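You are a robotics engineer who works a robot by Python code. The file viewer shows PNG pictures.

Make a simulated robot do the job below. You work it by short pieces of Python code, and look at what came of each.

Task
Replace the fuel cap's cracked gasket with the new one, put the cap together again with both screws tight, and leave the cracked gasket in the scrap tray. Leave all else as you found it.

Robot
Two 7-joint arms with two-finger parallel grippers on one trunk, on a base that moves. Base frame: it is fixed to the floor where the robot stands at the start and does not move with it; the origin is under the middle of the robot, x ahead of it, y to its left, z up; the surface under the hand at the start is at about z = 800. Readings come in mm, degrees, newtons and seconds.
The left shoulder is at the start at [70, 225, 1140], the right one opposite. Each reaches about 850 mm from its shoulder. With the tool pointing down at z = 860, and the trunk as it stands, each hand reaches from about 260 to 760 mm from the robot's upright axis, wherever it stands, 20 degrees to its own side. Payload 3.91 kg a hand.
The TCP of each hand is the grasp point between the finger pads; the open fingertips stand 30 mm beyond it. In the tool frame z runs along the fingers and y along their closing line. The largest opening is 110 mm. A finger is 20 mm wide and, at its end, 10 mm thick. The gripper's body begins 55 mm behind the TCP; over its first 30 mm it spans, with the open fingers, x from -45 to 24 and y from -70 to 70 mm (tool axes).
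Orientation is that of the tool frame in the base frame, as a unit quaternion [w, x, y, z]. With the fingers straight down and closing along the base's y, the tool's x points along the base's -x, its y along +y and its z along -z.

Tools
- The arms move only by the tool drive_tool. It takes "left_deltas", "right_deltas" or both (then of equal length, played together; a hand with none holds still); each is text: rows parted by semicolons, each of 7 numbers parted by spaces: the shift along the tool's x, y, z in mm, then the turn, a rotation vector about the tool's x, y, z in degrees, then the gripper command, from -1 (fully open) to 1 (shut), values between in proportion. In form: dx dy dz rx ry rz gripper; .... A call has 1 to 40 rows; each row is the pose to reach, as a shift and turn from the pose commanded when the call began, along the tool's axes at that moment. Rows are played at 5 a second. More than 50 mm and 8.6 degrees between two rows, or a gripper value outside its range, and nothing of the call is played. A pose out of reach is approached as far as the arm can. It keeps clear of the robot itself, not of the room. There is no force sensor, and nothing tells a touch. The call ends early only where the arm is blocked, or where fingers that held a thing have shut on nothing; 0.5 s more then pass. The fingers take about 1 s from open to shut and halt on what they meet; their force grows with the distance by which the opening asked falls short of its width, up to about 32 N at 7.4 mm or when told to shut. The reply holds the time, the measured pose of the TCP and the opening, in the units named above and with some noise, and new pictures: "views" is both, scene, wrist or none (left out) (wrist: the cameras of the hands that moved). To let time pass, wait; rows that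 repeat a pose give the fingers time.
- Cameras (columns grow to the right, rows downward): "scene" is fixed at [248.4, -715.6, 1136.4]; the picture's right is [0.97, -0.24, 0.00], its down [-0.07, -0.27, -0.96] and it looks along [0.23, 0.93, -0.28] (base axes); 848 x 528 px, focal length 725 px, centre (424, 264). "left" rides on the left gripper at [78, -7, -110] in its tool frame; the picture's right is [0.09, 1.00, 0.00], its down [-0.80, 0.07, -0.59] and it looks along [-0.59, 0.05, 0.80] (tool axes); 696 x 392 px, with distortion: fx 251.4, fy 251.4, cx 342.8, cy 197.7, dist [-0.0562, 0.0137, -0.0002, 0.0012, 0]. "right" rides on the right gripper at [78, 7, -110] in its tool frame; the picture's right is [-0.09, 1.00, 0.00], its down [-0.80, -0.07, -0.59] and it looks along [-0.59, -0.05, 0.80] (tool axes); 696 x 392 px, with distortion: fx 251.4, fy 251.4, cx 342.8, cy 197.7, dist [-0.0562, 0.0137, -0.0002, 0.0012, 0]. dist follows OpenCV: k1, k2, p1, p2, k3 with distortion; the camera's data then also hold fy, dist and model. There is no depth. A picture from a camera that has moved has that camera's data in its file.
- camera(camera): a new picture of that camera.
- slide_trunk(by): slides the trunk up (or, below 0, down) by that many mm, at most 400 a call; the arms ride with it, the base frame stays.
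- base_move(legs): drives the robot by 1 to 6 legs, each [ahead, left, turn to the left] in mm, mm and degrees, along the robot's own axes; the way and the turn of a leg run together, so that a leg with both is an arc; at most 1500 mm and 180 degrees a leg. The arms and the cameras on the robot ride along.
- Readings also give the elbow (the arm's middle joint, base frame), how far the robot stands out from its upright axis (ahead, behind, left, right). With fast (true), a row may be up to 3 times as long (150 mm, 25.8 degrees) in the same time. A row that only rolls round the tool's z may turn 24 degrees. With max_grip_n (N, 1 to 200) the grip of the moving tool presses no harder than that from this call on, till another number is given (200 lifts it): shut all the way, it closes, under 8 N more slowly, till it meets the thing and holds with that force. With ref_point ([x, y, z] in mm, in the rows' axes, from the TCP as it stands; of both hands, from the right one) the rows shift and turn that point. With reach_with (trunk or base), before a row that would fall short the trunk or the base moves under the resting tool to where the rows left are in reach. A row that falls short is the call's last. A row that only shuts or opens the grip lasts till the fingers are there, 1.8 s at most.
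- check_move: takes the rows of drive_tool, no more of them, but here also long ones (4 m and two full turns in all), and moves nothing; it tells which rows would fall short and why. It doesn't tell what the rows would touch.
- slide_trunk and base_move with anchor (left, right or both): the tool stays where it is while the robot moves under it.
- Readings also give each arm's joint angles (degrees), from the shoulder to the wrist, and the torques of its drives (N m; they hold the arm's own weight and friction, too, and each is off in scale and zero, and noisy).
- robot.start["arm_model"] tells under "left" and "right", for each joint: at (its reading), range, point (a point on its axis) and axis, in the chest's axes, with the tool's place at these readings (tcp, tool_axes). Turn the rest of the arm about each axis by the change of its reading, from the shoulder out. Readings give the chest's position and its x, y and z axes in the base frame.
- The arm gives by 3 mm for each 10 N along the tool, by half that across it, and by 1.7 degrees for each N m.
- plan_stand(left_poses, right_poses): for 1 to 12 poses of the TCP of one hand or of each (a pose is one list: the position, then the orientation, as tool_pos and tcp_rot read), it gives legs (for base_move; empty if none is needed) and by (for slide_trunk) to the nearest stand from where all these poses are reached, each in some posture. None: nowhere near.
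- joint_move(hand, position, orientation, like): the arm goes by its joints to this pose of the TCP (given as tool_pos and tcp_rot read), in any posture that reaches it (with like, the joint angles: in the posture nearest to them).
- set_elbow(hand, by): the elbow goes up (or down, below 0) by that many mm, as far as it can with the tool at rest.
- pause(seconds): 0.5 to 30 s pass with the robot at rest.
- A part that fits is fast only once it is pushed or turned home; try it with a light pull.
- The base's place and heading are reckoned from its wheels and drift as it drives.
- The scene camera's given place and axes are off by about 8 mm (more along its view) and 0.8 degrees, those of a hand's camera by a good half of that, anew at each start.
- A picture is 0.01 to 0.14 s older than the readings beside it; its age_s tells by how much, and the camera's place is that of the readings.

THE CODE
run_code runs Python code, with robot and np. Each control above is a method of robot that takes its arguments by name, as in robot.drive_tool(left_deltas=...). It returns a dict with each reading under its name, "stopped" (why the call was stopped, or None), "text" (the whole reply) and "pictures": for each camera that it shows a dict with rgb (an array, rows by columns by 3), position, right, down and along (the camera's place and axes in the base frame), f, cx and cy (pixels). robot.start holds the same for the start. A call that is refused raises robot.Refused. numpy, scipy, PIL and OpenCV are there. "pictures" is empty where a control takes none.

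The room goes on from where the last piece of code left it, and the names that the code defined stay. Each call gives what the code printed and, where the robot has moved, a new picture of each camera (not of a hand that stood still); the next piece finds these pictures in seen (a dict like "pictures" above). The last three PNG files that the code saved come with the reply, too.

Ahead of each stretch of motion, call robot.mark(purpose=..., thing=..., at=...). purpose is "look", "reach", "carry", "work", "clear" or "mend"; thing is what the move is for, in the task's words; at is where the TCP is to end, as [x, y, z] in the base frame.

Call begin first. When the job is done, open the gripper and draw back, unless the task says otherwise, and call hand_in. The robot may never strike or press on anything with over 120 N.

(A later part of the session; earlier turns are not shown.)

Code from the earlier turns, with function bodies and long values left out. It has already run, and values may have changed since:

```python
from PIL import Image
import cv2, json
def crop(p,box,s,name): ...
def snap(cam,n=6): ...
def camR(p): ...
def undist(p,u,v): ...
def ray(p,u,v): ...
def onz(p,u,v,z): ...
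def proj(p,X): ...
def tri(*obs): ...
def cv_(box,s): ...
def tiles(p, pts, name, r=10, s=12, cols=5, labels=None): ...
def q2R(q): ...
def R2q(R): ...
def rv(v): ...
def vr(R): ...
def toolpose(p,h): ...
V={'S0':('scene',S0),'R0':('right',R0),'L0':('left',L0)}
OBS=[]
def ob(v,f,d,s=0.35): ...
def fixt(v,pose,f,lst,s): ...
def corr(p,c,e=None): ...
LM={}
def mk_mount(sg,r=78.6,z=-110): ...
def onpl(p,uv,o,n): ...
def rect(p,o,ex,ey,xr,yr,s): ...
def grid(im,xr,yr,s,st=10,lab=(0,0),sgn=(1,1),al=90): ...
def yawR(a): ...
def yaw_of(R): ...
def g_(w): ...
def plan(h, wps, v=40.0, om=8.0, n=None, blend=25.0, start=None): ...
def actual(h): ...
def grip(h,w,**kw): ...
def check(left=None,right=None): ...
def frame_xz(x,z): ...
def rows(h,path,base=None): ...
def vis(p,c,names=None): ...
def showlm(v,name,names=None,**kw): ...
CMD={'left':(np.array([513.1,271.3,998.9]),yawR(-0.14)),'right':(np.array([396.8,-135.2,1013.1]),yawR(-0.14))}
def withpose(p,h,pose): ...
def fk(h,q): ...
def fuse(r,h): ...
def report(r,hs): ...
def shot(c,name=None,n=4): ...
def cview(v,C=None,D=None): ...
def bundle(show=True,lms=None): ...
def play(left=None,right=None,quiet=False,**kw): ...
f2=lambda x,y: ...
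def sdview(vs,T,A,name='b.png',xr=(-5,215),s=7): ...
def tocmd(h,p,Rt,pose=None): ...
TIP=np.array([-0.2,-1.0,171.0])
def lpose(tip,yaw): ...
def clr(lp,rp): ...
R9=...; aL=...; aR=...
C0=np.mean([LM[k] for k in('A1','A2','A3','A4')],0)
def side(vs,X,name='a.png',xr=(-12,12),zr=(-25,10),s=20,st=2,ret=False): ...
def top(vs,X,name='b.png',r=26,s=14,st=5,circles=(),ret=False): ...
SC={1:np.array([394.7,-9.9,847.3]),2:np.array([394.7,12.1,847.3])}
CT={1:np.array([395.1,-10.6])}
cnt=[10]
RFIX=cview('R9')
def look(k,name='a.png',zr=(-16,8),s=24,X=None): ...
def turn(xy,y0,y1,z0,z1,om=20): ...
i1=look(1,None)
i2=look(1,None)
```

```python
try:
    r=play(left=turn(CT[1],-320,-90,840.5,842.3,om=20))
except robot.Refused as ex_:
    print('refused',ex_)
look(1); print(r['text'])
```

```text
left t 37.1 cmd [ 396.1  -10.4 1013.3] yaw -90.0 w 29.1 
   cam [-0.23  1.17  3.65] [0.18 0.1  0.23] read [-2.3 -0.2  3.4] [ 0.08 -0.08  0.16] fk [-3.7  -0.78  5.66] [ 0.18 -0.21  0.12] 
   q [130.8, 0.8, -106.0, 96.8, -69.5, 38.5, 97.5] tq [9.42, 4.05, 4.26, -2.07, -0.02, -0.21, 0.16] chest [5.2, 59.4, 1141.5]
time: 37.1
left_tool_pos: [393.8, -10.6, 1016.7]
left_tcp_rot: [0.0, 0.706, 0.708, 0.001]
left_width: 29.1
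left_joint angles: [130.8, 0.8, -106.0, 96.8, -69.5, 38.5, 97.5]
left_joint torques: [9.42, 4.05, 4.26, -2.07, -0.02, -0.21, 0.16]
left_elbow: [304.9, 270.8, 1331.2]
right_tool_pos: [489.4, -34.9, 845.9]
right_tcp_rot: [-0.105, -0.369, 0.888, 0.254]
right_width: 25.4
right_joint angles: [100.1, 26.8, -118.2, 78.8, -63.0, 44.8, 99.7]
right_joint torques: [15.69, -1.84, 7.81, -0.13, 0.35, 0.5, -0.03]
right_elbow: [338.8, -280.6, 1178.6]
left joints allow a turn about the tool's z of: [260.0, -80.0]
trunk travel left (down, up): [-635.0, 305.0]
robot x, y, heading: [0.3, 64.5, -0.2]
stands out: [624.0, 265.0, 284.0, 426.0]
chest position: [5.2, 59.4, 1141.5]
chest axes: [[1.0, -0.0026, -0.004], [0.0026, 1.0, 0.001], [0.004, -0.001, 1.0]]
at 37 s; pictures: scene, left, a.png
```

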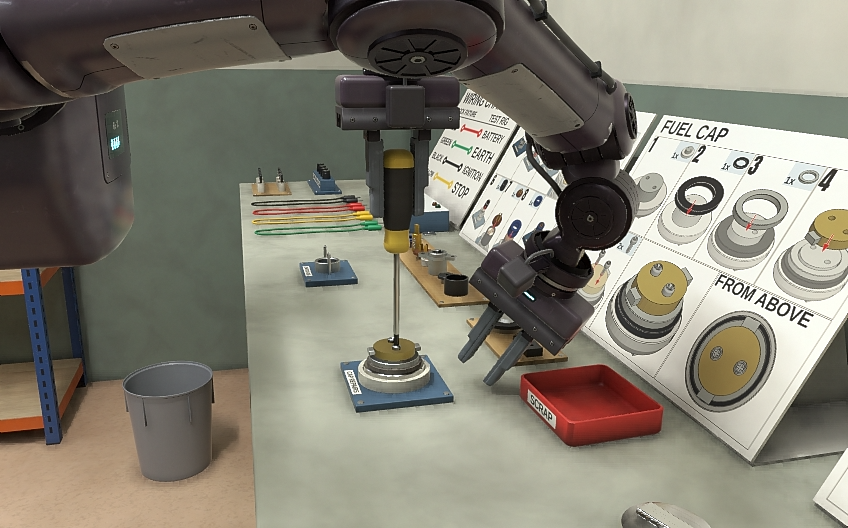

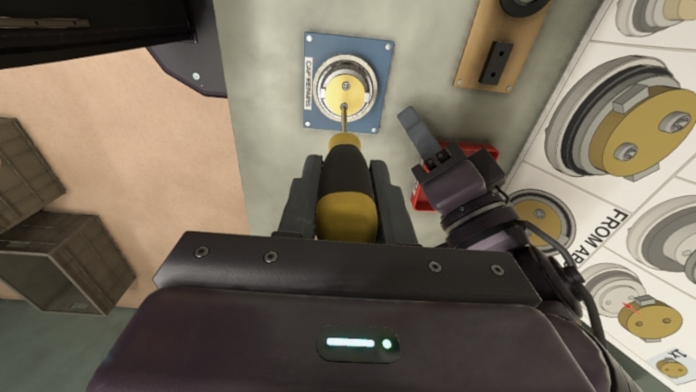

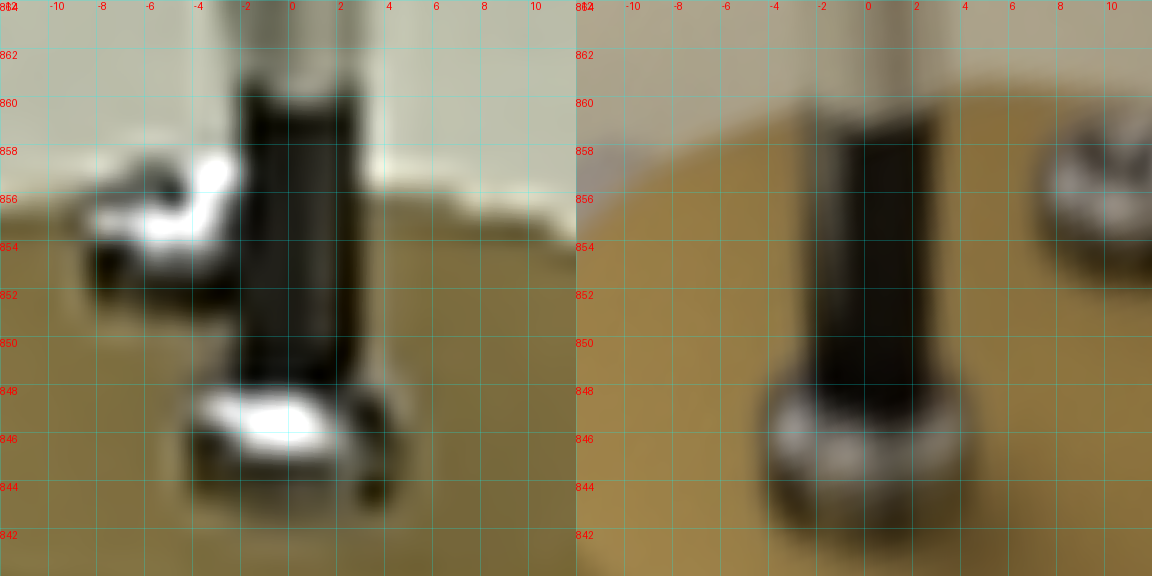

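```python
p1=turn(CT[1],-90,-20,842.3,843)
def rewind(xy,y0,y1,z0,zup,z1=None):
    p=[lpose([*xy,(z0+zup)/2],y0),lpose([*xy,zup],y0)]+turn(xy,y0,y1,zup,zup,om=22)
    if z1 is not None: p+=[lpose([*xy,zup+(z1-zup)*f],y1) for f in (.35,.7,1)]
    return p
p2=rewind(CT[1],-20,-382,843,851)
c=check(left=p1+p2)
if 'every row' in c['text']:
    r=play(left=p1+p2[:2]); i1=look(1,None)
    r=play(left=p2[2:]); i2=look(1,None); Image.fromarray(np.vstack([i1,i2])).save('a.png')
```

```text
every row is in reach
left t 39.1 cmd [ 395.25   -9.59 1022.  ] yaw -20.0 w 29.1 
   cam [-1.89  0.11  0.13] [-0.02  0.05 -0.15] read [-2.65  0.59  0.7 ] [-0.11  0.02 -0.28] fk [-5.39 -0.56  0.89] [-0.08 -0.2  -0.21] 
   q [130.5, 1.4, -104.6, 97.0, -70.9, 38.3, 166.9] tq [11.27, 5.67, 5.56, -3.59, -0.38, 0.03, 0.18] chest [5.3, 60.2, 1140.3]
left t 43.3 cmd [ 395.29   -9.6  1022.  ] yaw -22.0 w 29.1 
   cam [0.16 0.08 1.22] [0.17 0.01 0.04] read [-0.59 -0.6   1.3 ] [ 0.11 -0.02 -0.01] fk [-3.57  0.06  2.71] [ 0.14 -0.15  0.18] 
   q [157.0, -9.1, -131.9, 103.2, -19.1, 53.1, -169.4] tq [9.35, 8.81, 1.18, -5.58, -0.22, 0.01, 0.14] chest [5.2, 60.1, 1139.9]
at 43 s; pictures: scene, left, a.png
```

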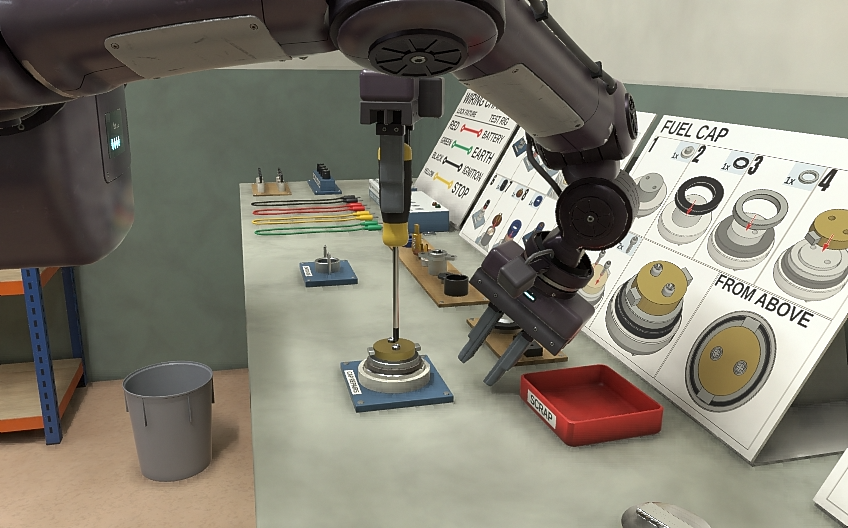

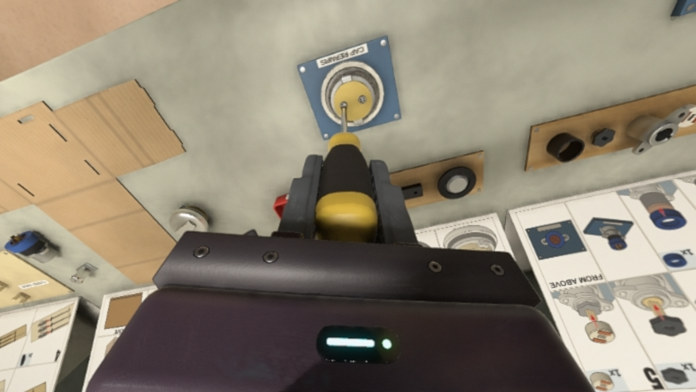

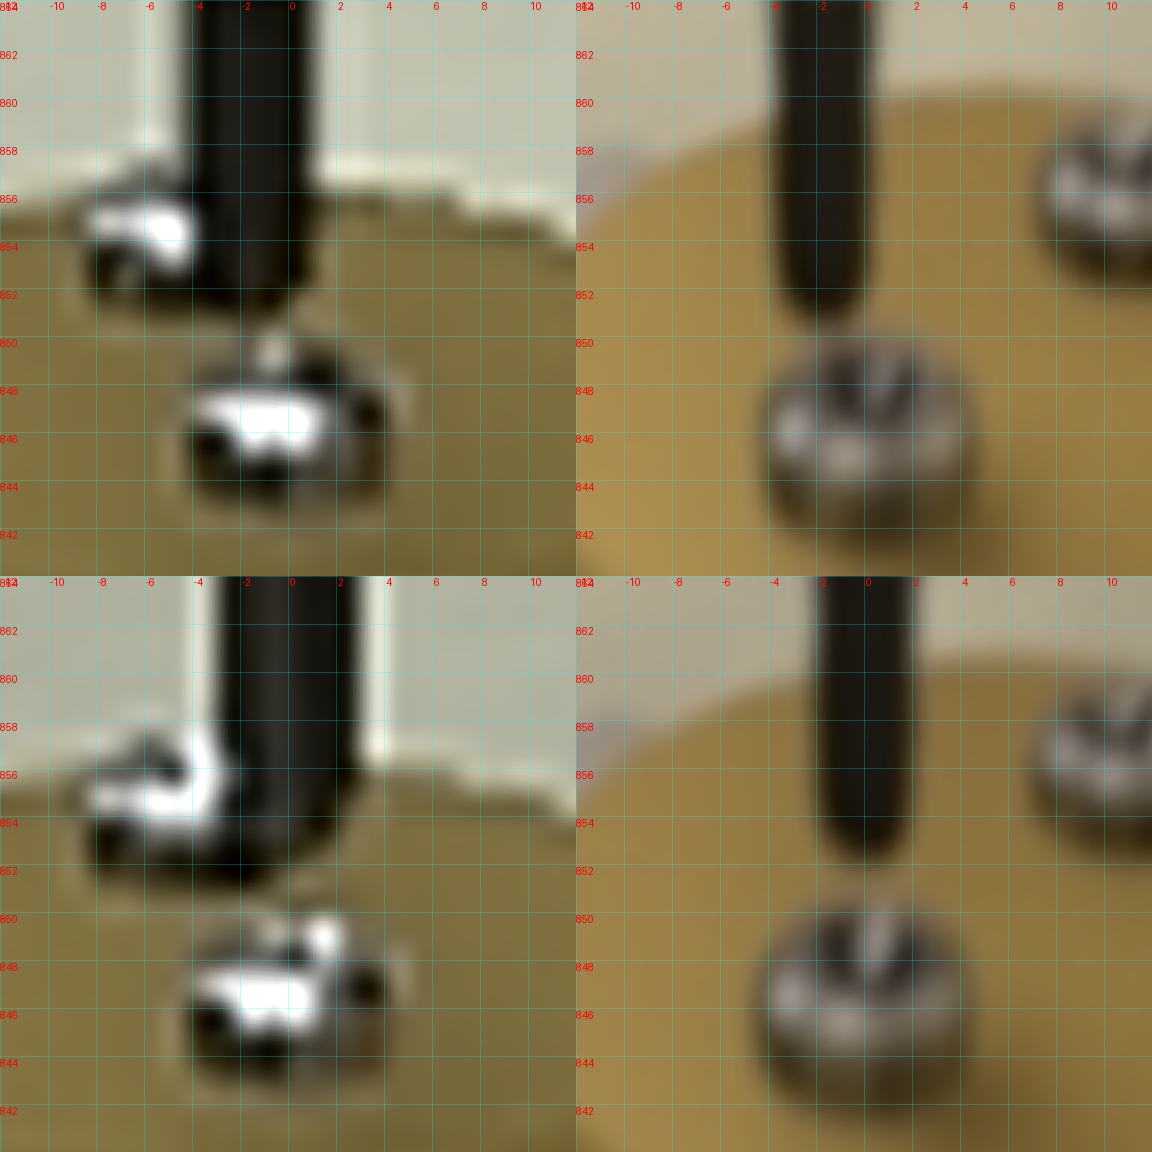

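```python
def turn(xy,y0,y1,z0,z1,om=20,xy1=None):
    xy=np.array(xy,float); xy1=xy if xy1 is None else np.array(xy1,float)
    n=int(np.ceil(abs(y1-y0)/om+1.6)); k=np.arange(n)+.5; sp=np.minimum(1,np.minimum(k,n-k)/1.6); u=np.cumsum(sp)/sp.sum()
    return [lpose([*(xy+(xy1-xy)*min(1,3*f)),z0+(z1-z0)*f],y0+(y1-y0)*f) for f in u]
DX=np.array([1.3,0.3])
def tipcmd(): return CMD['left'][0]+CMD['left'][1]@TIP
def unscrew(k,zs,y0=-382,y1=-19,press=2.5,up=6.5):
    z=tipcmd()[2]; rise=0.8*(y1-y0)/360
    p=[lpose([*CT[k],z+(zs-press-z)*f],y0) for f in (.35,.7,1)]
    p+=turn(CT[k],y0,y1,zs-press,zs-press+rise+0.5,xy1=CT[k]+DX)
    p+=[lpose([*(CT[k]+DX),zs+rise+d],y1) for d in (up*.3,up)]
    return p
def back(k,y0=-19,y1=-382):
    z=tipcmd()[2]; return turn(CT[k]+DX,y0,y1,z,z,om=22,xy1=CT[k])
r=play(left=unscrew(1,844.7)); look(1);
```

```text
left t 48.8 cmd [ 396.54   -9.29 1023.01] yaw -19.0 w 29.0 
   cam [-3.01  1.35  1.48] [-0.05  0.1  -0.17] read [-1.84  0.99  0.99] [ 0.    0.   -0.11] fk [-5.05  0.61  2.18] [ 0.01 -0.29 -0.13] 
   q [129.8, 1.7, -103.6, 96.5, -72.7, 37.8, 166.9] tq [11.14, 5.7, 5.77, -3.6, -0.3, -0.06, 0.13] chest [5.5, 60.2, 1139.8]
at 49 s; pictures: scene, a.png
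```

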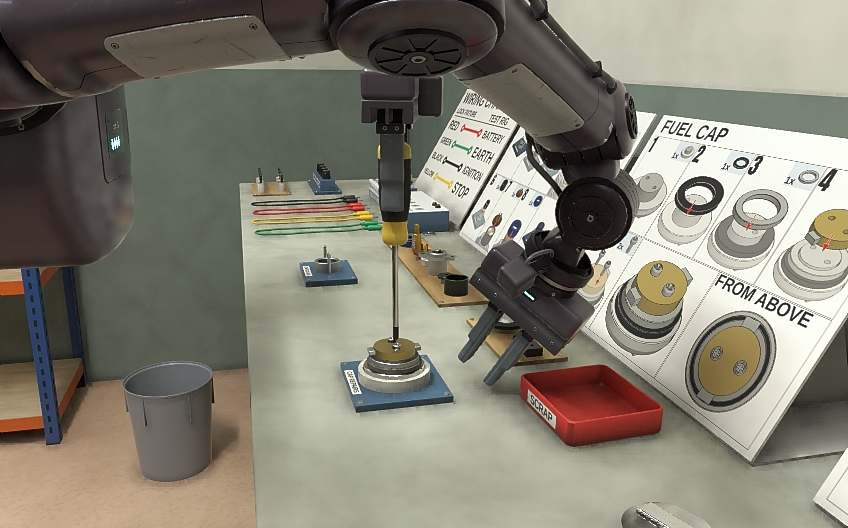

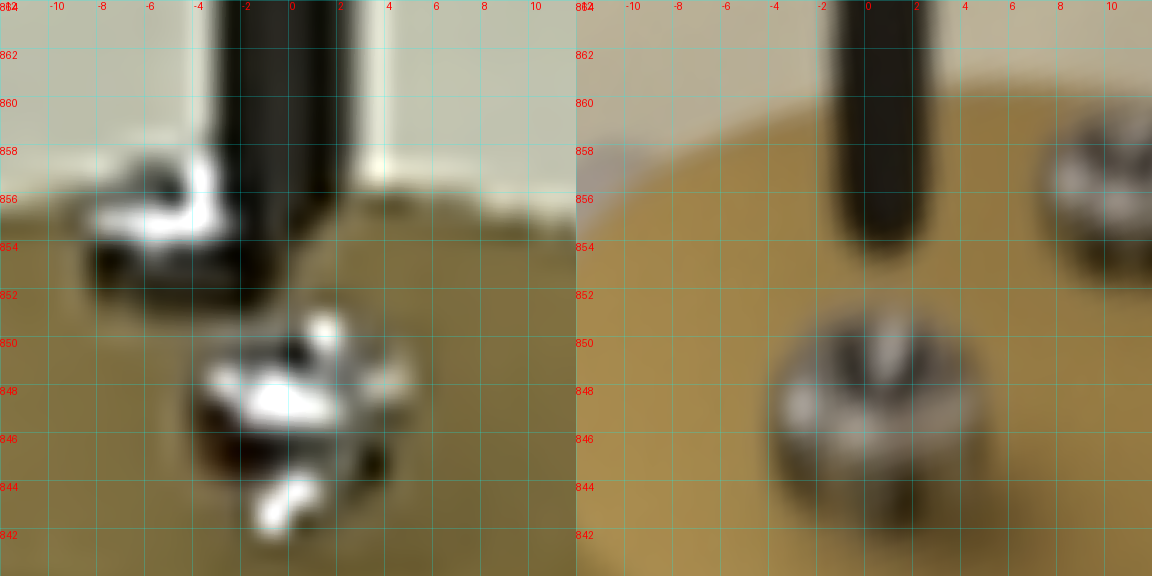

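```python
def rimg(v,X,xr=(-24,24),zr=(-16,16),s=10):
    c=dict(RFIX) if v[0]=='R' else cview(v); c['rgb']=V[v][1]['rgb']
    e=np.cross(np.array(X)-c['position'],[0,0,1]); e/=np.linalg.norm(e)
    return rect(c,X,e,[0,0,-1],xr,zr,s)
def regR(rgb,ref=None):
    # shift of the right picture against R9, from the fixture's lower parts
    ref=R9['rgb'] if ref is None else ref
    def pre(x):
        g=cv2.cvtColor(x,cv2.COLOR_RGB2GRAY).astype(np.float32); g=np.log(g+20); return cv2.GaussianBlur(g,(0,0),.8)-cv2.GaussianBlur(g,(0,0),3)
    A=pre(ref)[5:165,320:450];B=pre(rgb)[5:165,320:450]
    W=np.eye(2,3,dtype=np.float32); cc,W=cv2.findTransformECC(A,B,W,cv2.MOTION_TRANSLATION,(3,100,1e-6),None,1)
    return W[:,2],cc
def rfix(rgb):
    d,cc=regR(rgb); q=dict(RFIX); q['rgb']=rgb; q['cx']+=d[0]; q['cy']+=d[1]; return q
ims=[]
for i in (9,15,16,17):
    print(i,regR(V['R%d'%i][1]['rgb']))
    ims.append(np.vstack([side([v],[394.7,-9.9,848],xr=(-8,8),zr=(-7,9),s=24,ret=True) for v in ('S%d'%i,rfix(V['R%d'%i][1]['rgb']))]))
Image.fromarray(np.hstack(ims)).save('a.png')
def look(k,name='a.png',zr=(-14,8),s=24,X=None,xr=(-12,12)):
    cnt[0]+=1; i=cnt[0]; p=shot('right','R%d'%i); shot('scene','S%d'%i)
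    im=side(['S%d'%i,rfix(p['rgb'])],[SC[k][0],SC[k][1],848] if X is None else X,xr=xr,zr=zr,s=s,ret=True)
    if name: Image.fromarray(im).save(name)
    return im
```

```text
9 (array([-0.,  0.], dtype=float32), 1.0000000188561606)
15 (array([-0.4 ,  0.16], dtype=float32), 0.9868006138864835)
16 (array([0.04, 0.02], dtype=float32), 0.9971798496865669)
17 (array([-0.21,  0.41], dtype=float32), 0.9817853237304224)
at 49 s; pictures: a.png
```

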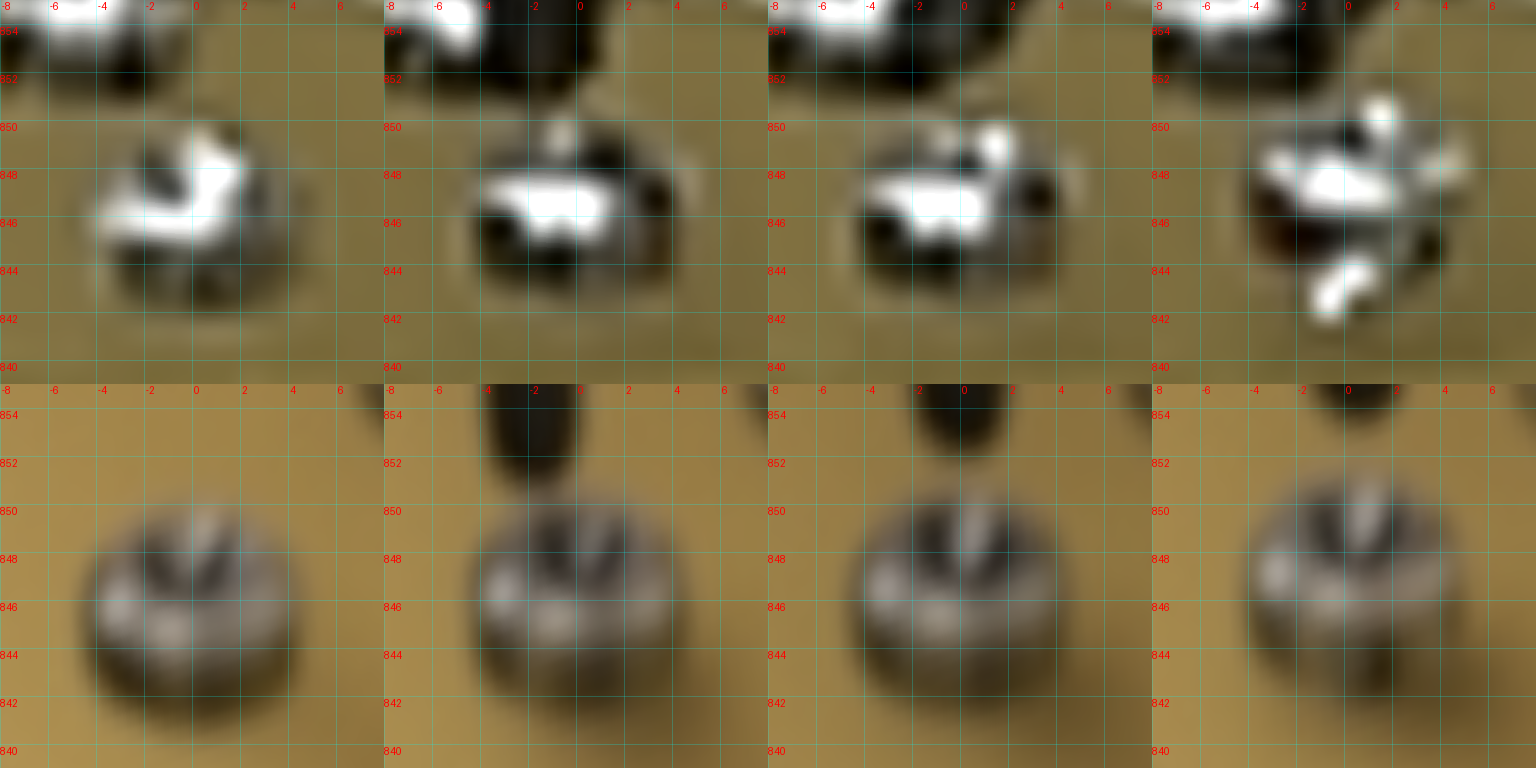

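```python
r=play(left=back(1),quiet=True); i1=look(1,None)
r=play(left=unscrew(1,845.5,press=2.2)); i2=look(1,None); Image.fromarray(np.vstack([i1,i2])).save('a.png')
def head(i,k,ref=16,kref=1):
    # lateral and vertical place of a screw head, by matching against an earlier picture
    out=[]
    T=rect(rfix(V['R%d'%ref][1]['rgb']),SC[kref],*EZ(SC[kref]),(-5,5),(-2.5,3),10)
    I=rect(rfix(V['R%d'%i][1]['rgb']),SC[k],*EZ(SC[k]),(-8,8),(-9.5,6),10)
    m=cv2.matchTemplate(I,T,cv2.TM_CCOEFF_NORMED); y,x=np.unravel_index(m.argmax(),m.shape)
    return round(x/10-3,2),round(7-y/10,2),round(float(m.max()),2)
def EZ(X):
    e=np.cross(np.array(X)-RFIX['position'],[0,0,1]); return e/np.linalg.norm(e),[0,0,-1]
for i in (9,15,16,17,18,19): print(i,head(i,1),head(i,2,9,2))
```

```text
left t 58.5 cmd [ 396.54   -9.29 1023.81] yaw -19.0 w 29.0 
   cam [-0.93  1.78  0.2 ] [-0.06  0.01 -0.14] read [-0.84  0.29  1.19] [ 0.    0.   -0.23] fk [-5.85 -0.81  3.68] [-0.04 -0.29 -0.19] 
   q [130.2, 1.6, -103.9, 96.4, -72.3, 38.2, 166.9] tq [11.63, 5.14, 5.5, -3.64, -0.36, 0.06, 0.12] chest [4.3, 59.2, 1141.0]
9 (np.float64(-0.2), np.float64(-0.5), 0.85) (np.float64(0.0), np.float64(0.0), 1.0)
15 (np.float64(0.0), np.float64(-0.1), 0.9) (np.float64(0.1), np.float64(-0.3), 0.84)
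16 (np.float64(0.0), np.float64(0.0), 1.0) (np.float64(0.0), np.float64(0.0), 0.95)
17 (np.float64(0.3), np.float64(0.7), 0.98) (np.float64(0.1), np.float64(-0.1), 0.94)
18 (np.float64(0.3), np.float64(0.7), 0.95) (np.float64(0.0), np.float64(0.0), 0.93)
19 (np.float64(0.3), np.float64(1.6), 0.8) (np.float64(0.0), np.float64(0.0), 0.94)
at 59 s; pictures: scene, a.png
```

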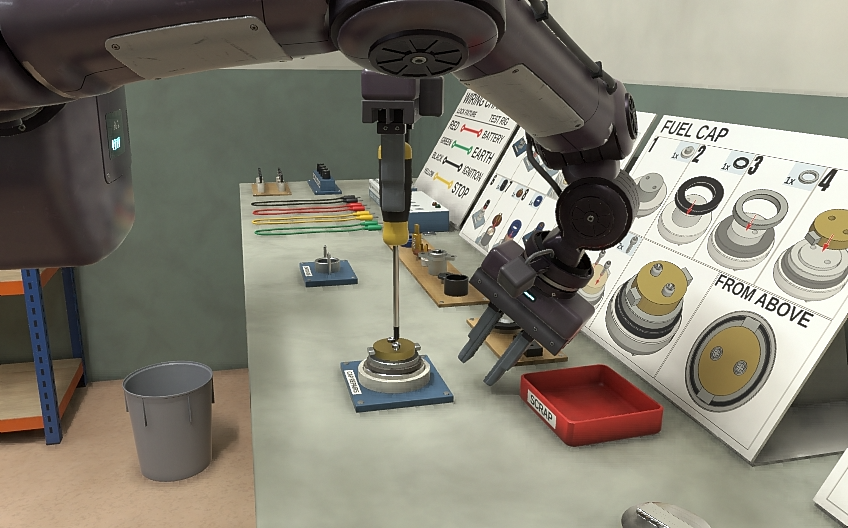

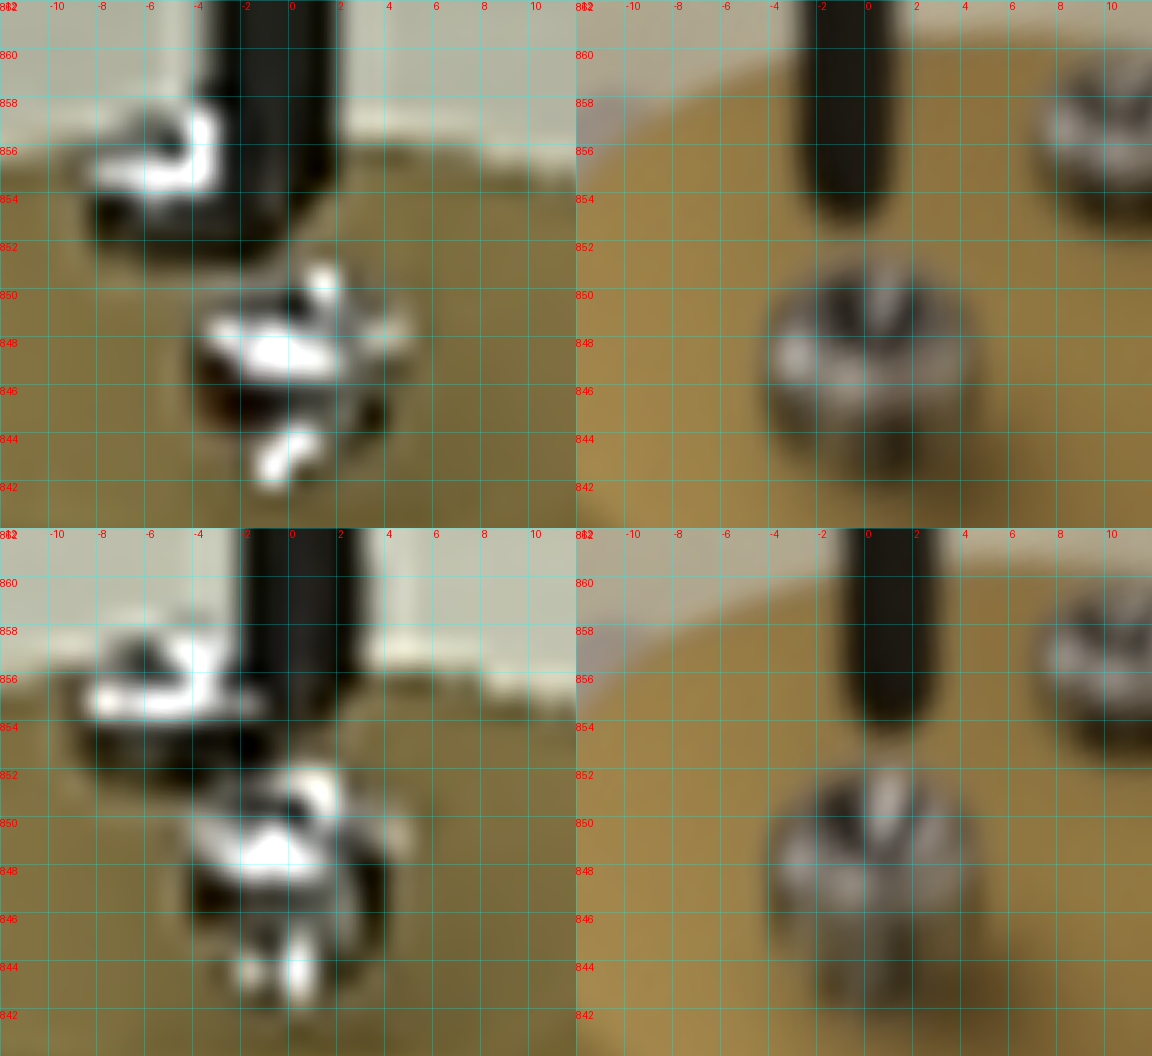

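```python
CT[1]=CT[1]+[0.5,0.2]; DX=np.array([0.7,0.0])
zs=846.3; prev=19; ims=[]
def rise(i,j,k):
    b=head(j,k); X=SC[k]+[0,0,max(b[1],0)]
    T=rect(rfix(V['R%d'%j][1]['rgb']),X,*EZ(X),(-5,5),(-2.5,3),10)
    I=rect(rfix(V['R%d'%i][1]['rgb']),X,*EZ(X),(-8,8),(-9.5,6),10)
    m=cv2.matchTemplate(I,T,cv2.TM_CCOEFF_NORMED); y,x=np.unravel_index(m.argmax(),m.shape)
    return np.array([x/10-3,7-y/10,m.max()])
for it in range(2):
    r=play(left=back(1),quiet=True)
    r=play(left=unscrew(1,zs,press=2.2)); ims.append(look(1,None)); d=rise(cnt[0],prev,1); print(cnt,d,head(cnt[0],1)); prev=cnt[0]; zs+=0.8
    if not 0.55<d[1]<1.1: break
Image.fromarray(np.vstack(ims)).save('a.png')
```

```text
left t 68.2 cmd [ 396.44   -9.39 1024.61] yaw -19.0 w 29.0 
   cam [-0.49 -1.16  1.8 ] [-0.01 -0.23 -0.16] read [ 0.66 -0.31  1.29] [-0.02 -0.11 -0.11] fk [-5.04 -2.39  3.8 ] [-0.11 -0.44 -0.16] 
   q [130.4, 1.3, -104.0, 96.1, -72.1, 38.3, 167.0] tq [11.82, 5.04, 5.65, -3.58, -0.39, 0.02, 0.13] chest [4.4, 59.3, 1141.2]
[20] [0.1  0.6  0.82] (np.float64(0.4), np.float64(2.2), 0.92)
left t 77.8 cmd [ 396.44   -9.39 1025.41] yaw -19.0 w 29.0 
   cam [-1.76  0.74  1.12] [-0.11  0.16 -0.25] read [-0.74 -0.01  1.69] [-0.09  0.13 -0.23] fk [-4.95 -0.04  3.62] [-0.04 -0.03 -0.25] 
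   q [131.3, 1.3, -104.9, 96.4, -70.9, 39.4, 167.3] tq [11.64, 5.85, 6.02, -3.8, -0.37, 0.0, 0.2] chest [5.4, 60.6, 1141.6]
[21] [-0.1   1.1   0.94] (np.float64(0.3), np.float64(3.3), 0.95)
at 78 s; pictures: scene, a.png
```

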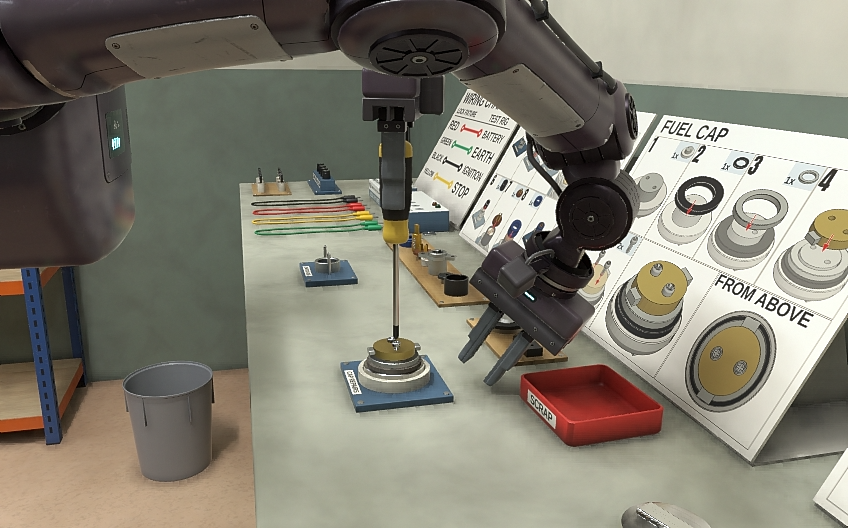

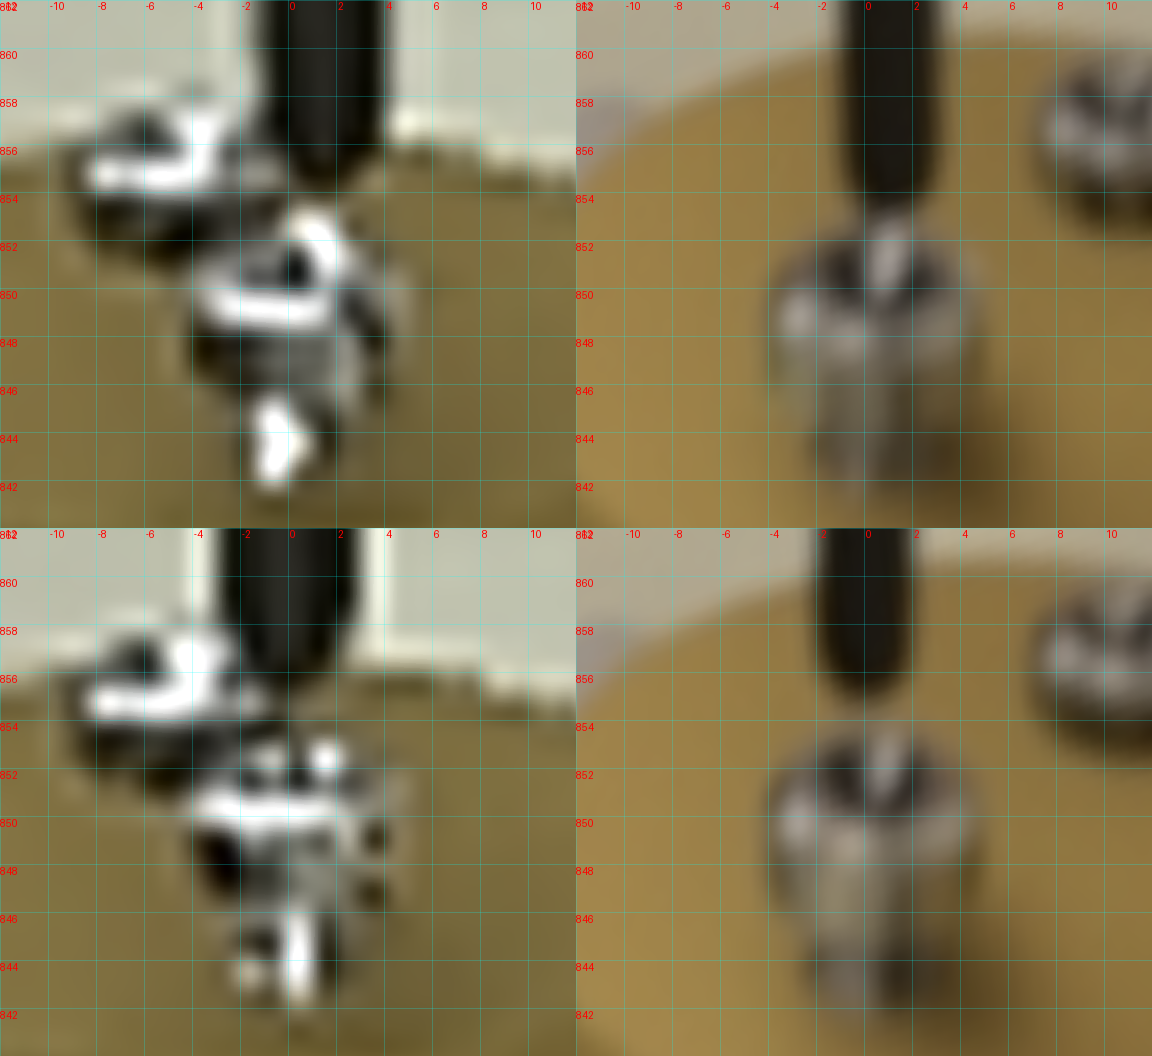

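```python
ims=[]
for it in range(1):
    r=play(left=back(1),quiet=True); ims.append(look(1,None))
    r=play(left=unscrew(1,zs,press=2.0)); ims.append(look(1,None)); d=rise(cnt[0],prev,1); print(cnt,d,head(cnt[0],1)); prev=cnt[0]; zs+=0.8
Image.fromarray(np.vstack(ims)).save('a.png')
```

```text
left t 87.4 cmd [ 396.44   -9.39 1026.21] yaw -19.0 w 29.0 
   cam [-0.86  1.22 -0.55] [ 0.04 -0.13  0.21] read [-0.74 -1.11 -0.51] [-0.02 -0.11  0.24] fk [-4.46  0.34  3.03] [-0.06 -0.35  0.22] 
   q [128.9, 1.7, -102.4, 95.7, -74.5, 37.2, 166.3] tq [11.76, 4.98, 5.89, -3.75, -0.35, 0.04, 0.12] chest [5.0, 60.7, 1141.2]
[23] [ 0.  -0.2  0.8] (np.float64(0.4), np.float64(3.1), 0.72)
at 87 s; pictures: scene, a.png
```

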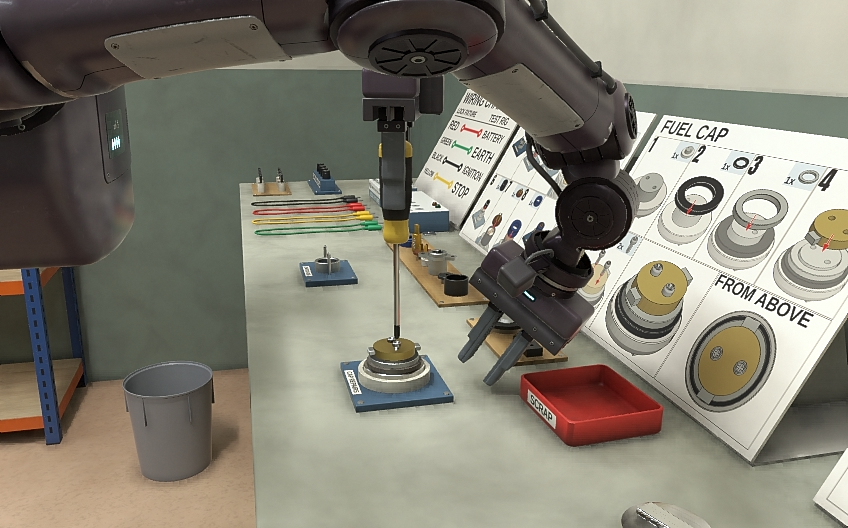

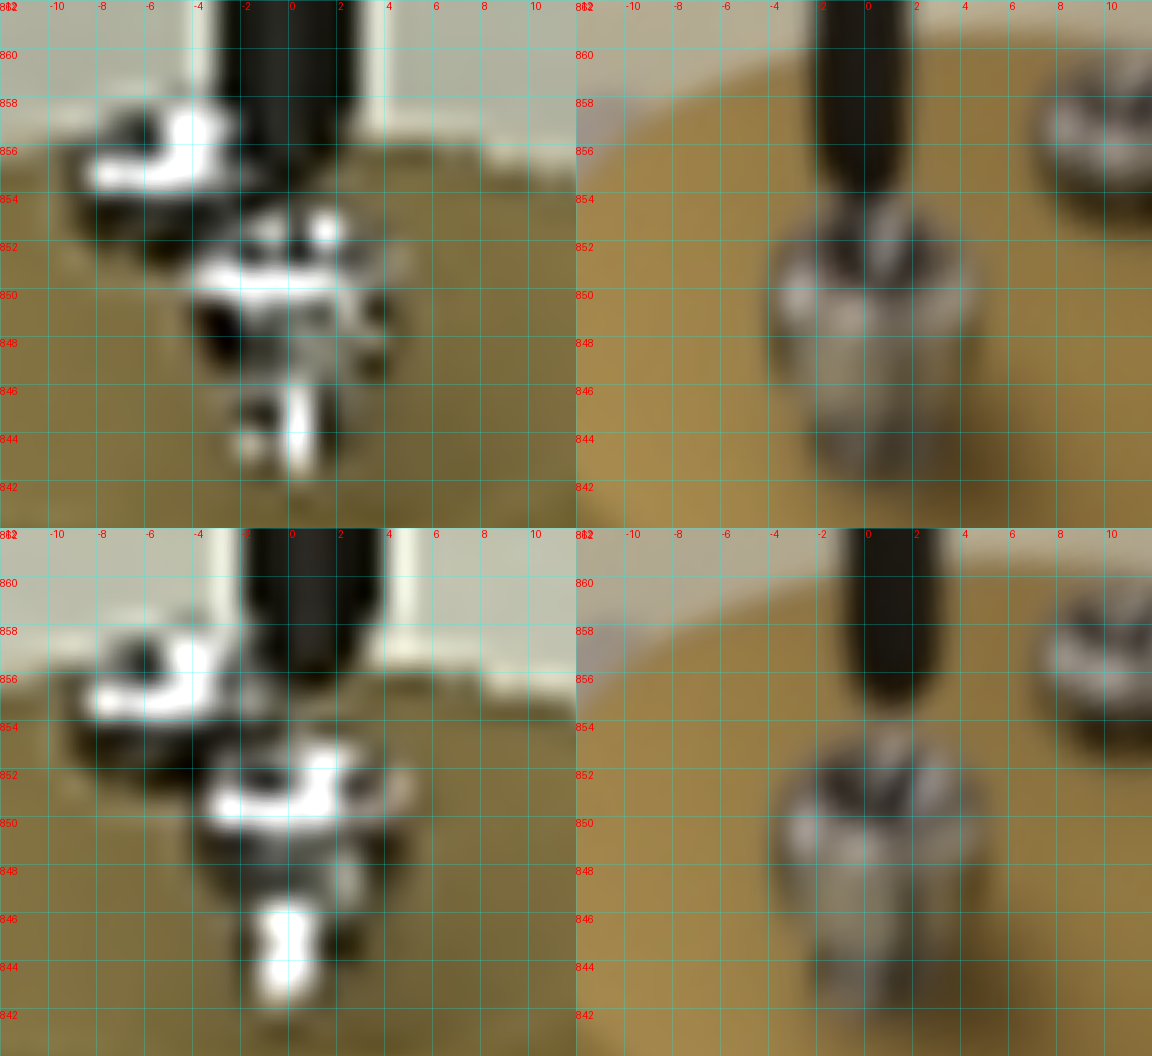

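```python
CT[2]=CT[1]+[-0.1,22.3]
robot.mark(purpose='reach',thing='second screw',at=lpose([*CT[2],844.5],-363)[0].tolist())
z=tipcmd()[2]
p=turn(CT[1]+DX,-19,-363,z+1.5,851,om=22,xy1=CT[2])
r=play(left=p); look(2); L10=shot('left','L10')
top(['L10'],[C0[0],C0[1],850],circles=[(0,0,22),(0,11,4.5),(0,-11,4.5)],r=30)
```

```text
Traceback (most recent call last):
  File "code39", line 6, in <module>
    r=play(left=p); look(2); L10=shot('left','L10')
  File "code19", line 7, in play
    r=robot.drive_tool(**{h+'_deltas':rows(h,x[i:i+40]) for h,x in P_.items()},**kw); LAST[0]=r
Refused: row 2 steps farther than a row can; nothing moved
at 87 s; pictures: scene
```

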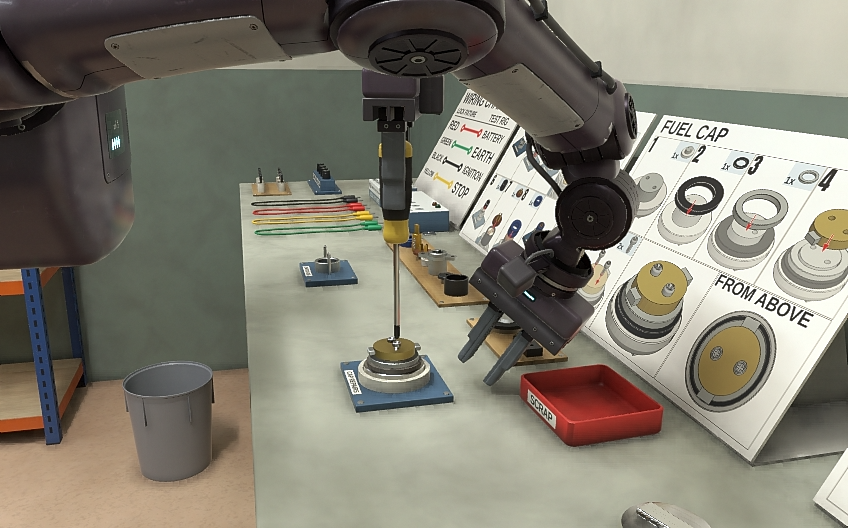

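```python
def cross(xy0,xy1,y0,y1,z0,z1):
    sg=np.sign(y1-y0); xy0=np.array(xy0); xy1=np.array(xy1)
    p=[lpose([*(xy0+(xy1-xy0)*f),z0],y0+sg*d) for f,d in ((.12,4),(.45,12),(.82,20),(1,28))]
    ya=y0+sg*28; n=int(np.ceil(abs(y1-ya)/22+1.1)); k=np.arange(n)+.5; sp=np.minimum(1,np.minimum(k+.7,n-k)/1.6); u=np.cumsum(sp)/sp.sum()
    return p+[lpose([*xy1,z0+(z1-z0)*f],ya+(y1-ya)*f) for f in u]
r=play(left=cross(CT[1]+DX,CT[2],-19,-363,z+1,851.5)); look(2); L10=shot('left','L10')
top(['L10'],[C0[0],C0[1],850],circles=[(0,0,22),(0,11,4.5),(0,-11,4.5)],r=30)
```

```text
left t 91.9 cmd [ 395.35   12.91 1022.5 ] yaw -3.0 w 29.0 
   cam [-1.48  1.25  0.39] [0.24 0.09 0.19] read [-0.95  0.39  1.4 ] [ 0.34 -0.01  0.14] fk [-5.42  0.12  2.18] [ 0.21 -0.19  0.13] 
   q [155.3, -4.1, -129.8, 106.2, -27.0, 51.3, -156.1] tq [8.9, 7.08, 2.55, -5.18, -0.22, -0.15, 0.22] chest [4.4, 60.8, 1139.2]
at 92 s; pictures: scene, left, a.png, b.png
```

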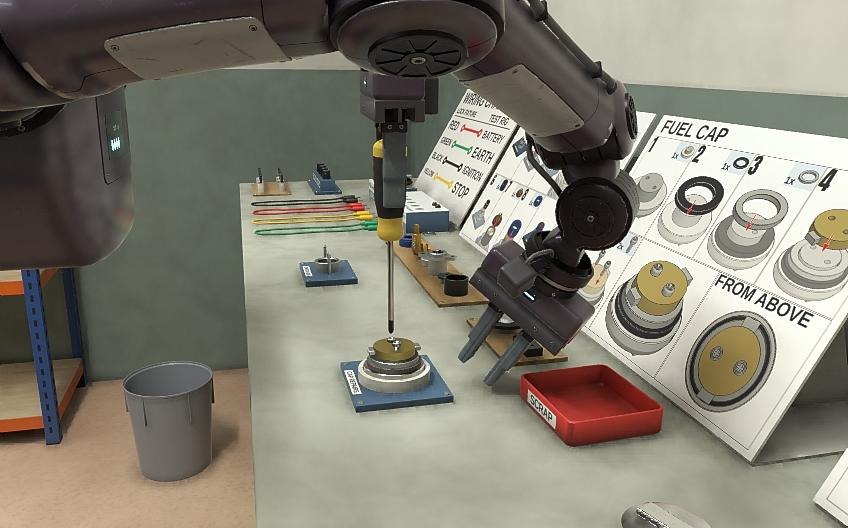

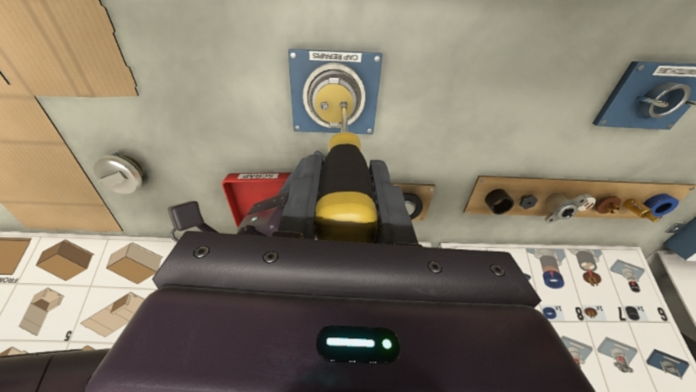

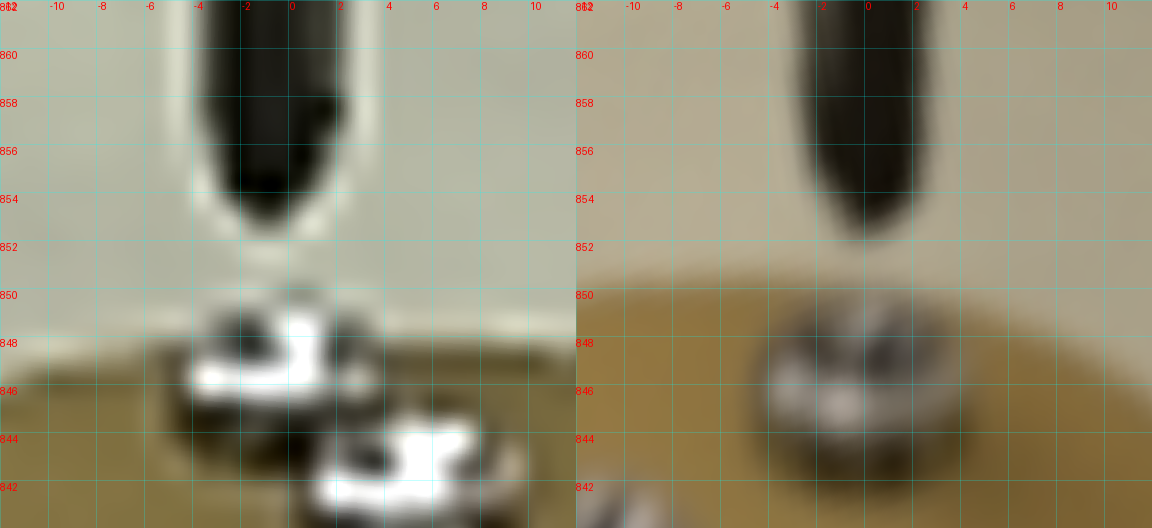

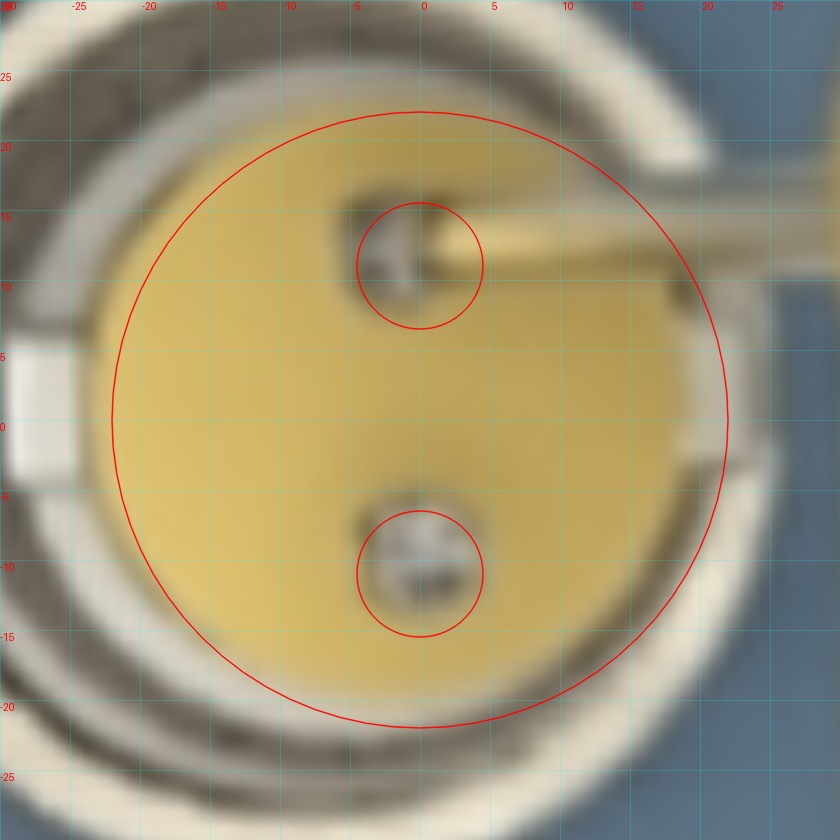

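```python
p=unscrew(2,844.0,y0=-363,y1=-16,press=3.5)
c=check(left=p+turn(CT[2],-16,-378,851,851))
if 'every row' in c['text']:
    robot.mark(purpose='work',thing='second screw',at=lpose([*CT[2],841],-363)[0].tolist())
    prev=cnt[0]; r=play(left=p); look(2); print(cnt,head(cnt[0],2),head(prev,2))
```

```text
Traceback (most recent call last):
  File "code41", line 3, in <module>
    c=check(left=p+turn(CT[2],-16,-378,851,851))
  File "code8", line 51, in check
    r=robot.check_move(**{h+'_deltas':rows(h,[(np.array(p,float),R,w) for p,R,w in x]) for h,x in (('left',left),('right',right)) if x}); print(r['text']); return r
Refused: the rows must be a list of 1 to 40 entries
at 92 s; pictures: none, as the robot has not moved
```

```python
c=check(left=p[::-2][::-1]+turn(CT[2],-16,-378,851,851)[::-2][::-1])
if 'every row' in c['text']:
    robot.mark(purpose='work',thing='second screw',at=lpose([*CT[2],841],-363)[0].tolist())
    prev=cnt[0]; r=play(left=p); look(2); print(cnt,head(cnt[0],2),head(prev,2))
```

```text
every row is in reach
left t 97.1 cmd [ 396.28   12.92 1022.27] yaw -16.0 w 29.0 
   cam [ 0.11  1.44 -0.21] [-0.1   0.05  0.12] read [-0.58  0.48  1.43] [-0.11  0.02  0.02] fk [-4.85  0.93  2.18] [-0.1  -0.22  0.07] 
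   q [130.0, 5.8, -104.1, 100.4, -72.5, 37.1, 169.7] tq [11.79, 4.23, 6.26, -3.46, -0.38, 0.0, 0.16] chest [5.2, 60.7, 1140.1]
[25] (np.float64(-0.2), np.float64(0.1), 0.79) (np.float64(-0.4), np.float64(-0.4), 0.82)
at 97 s; pictures: scene, left, a.png
```

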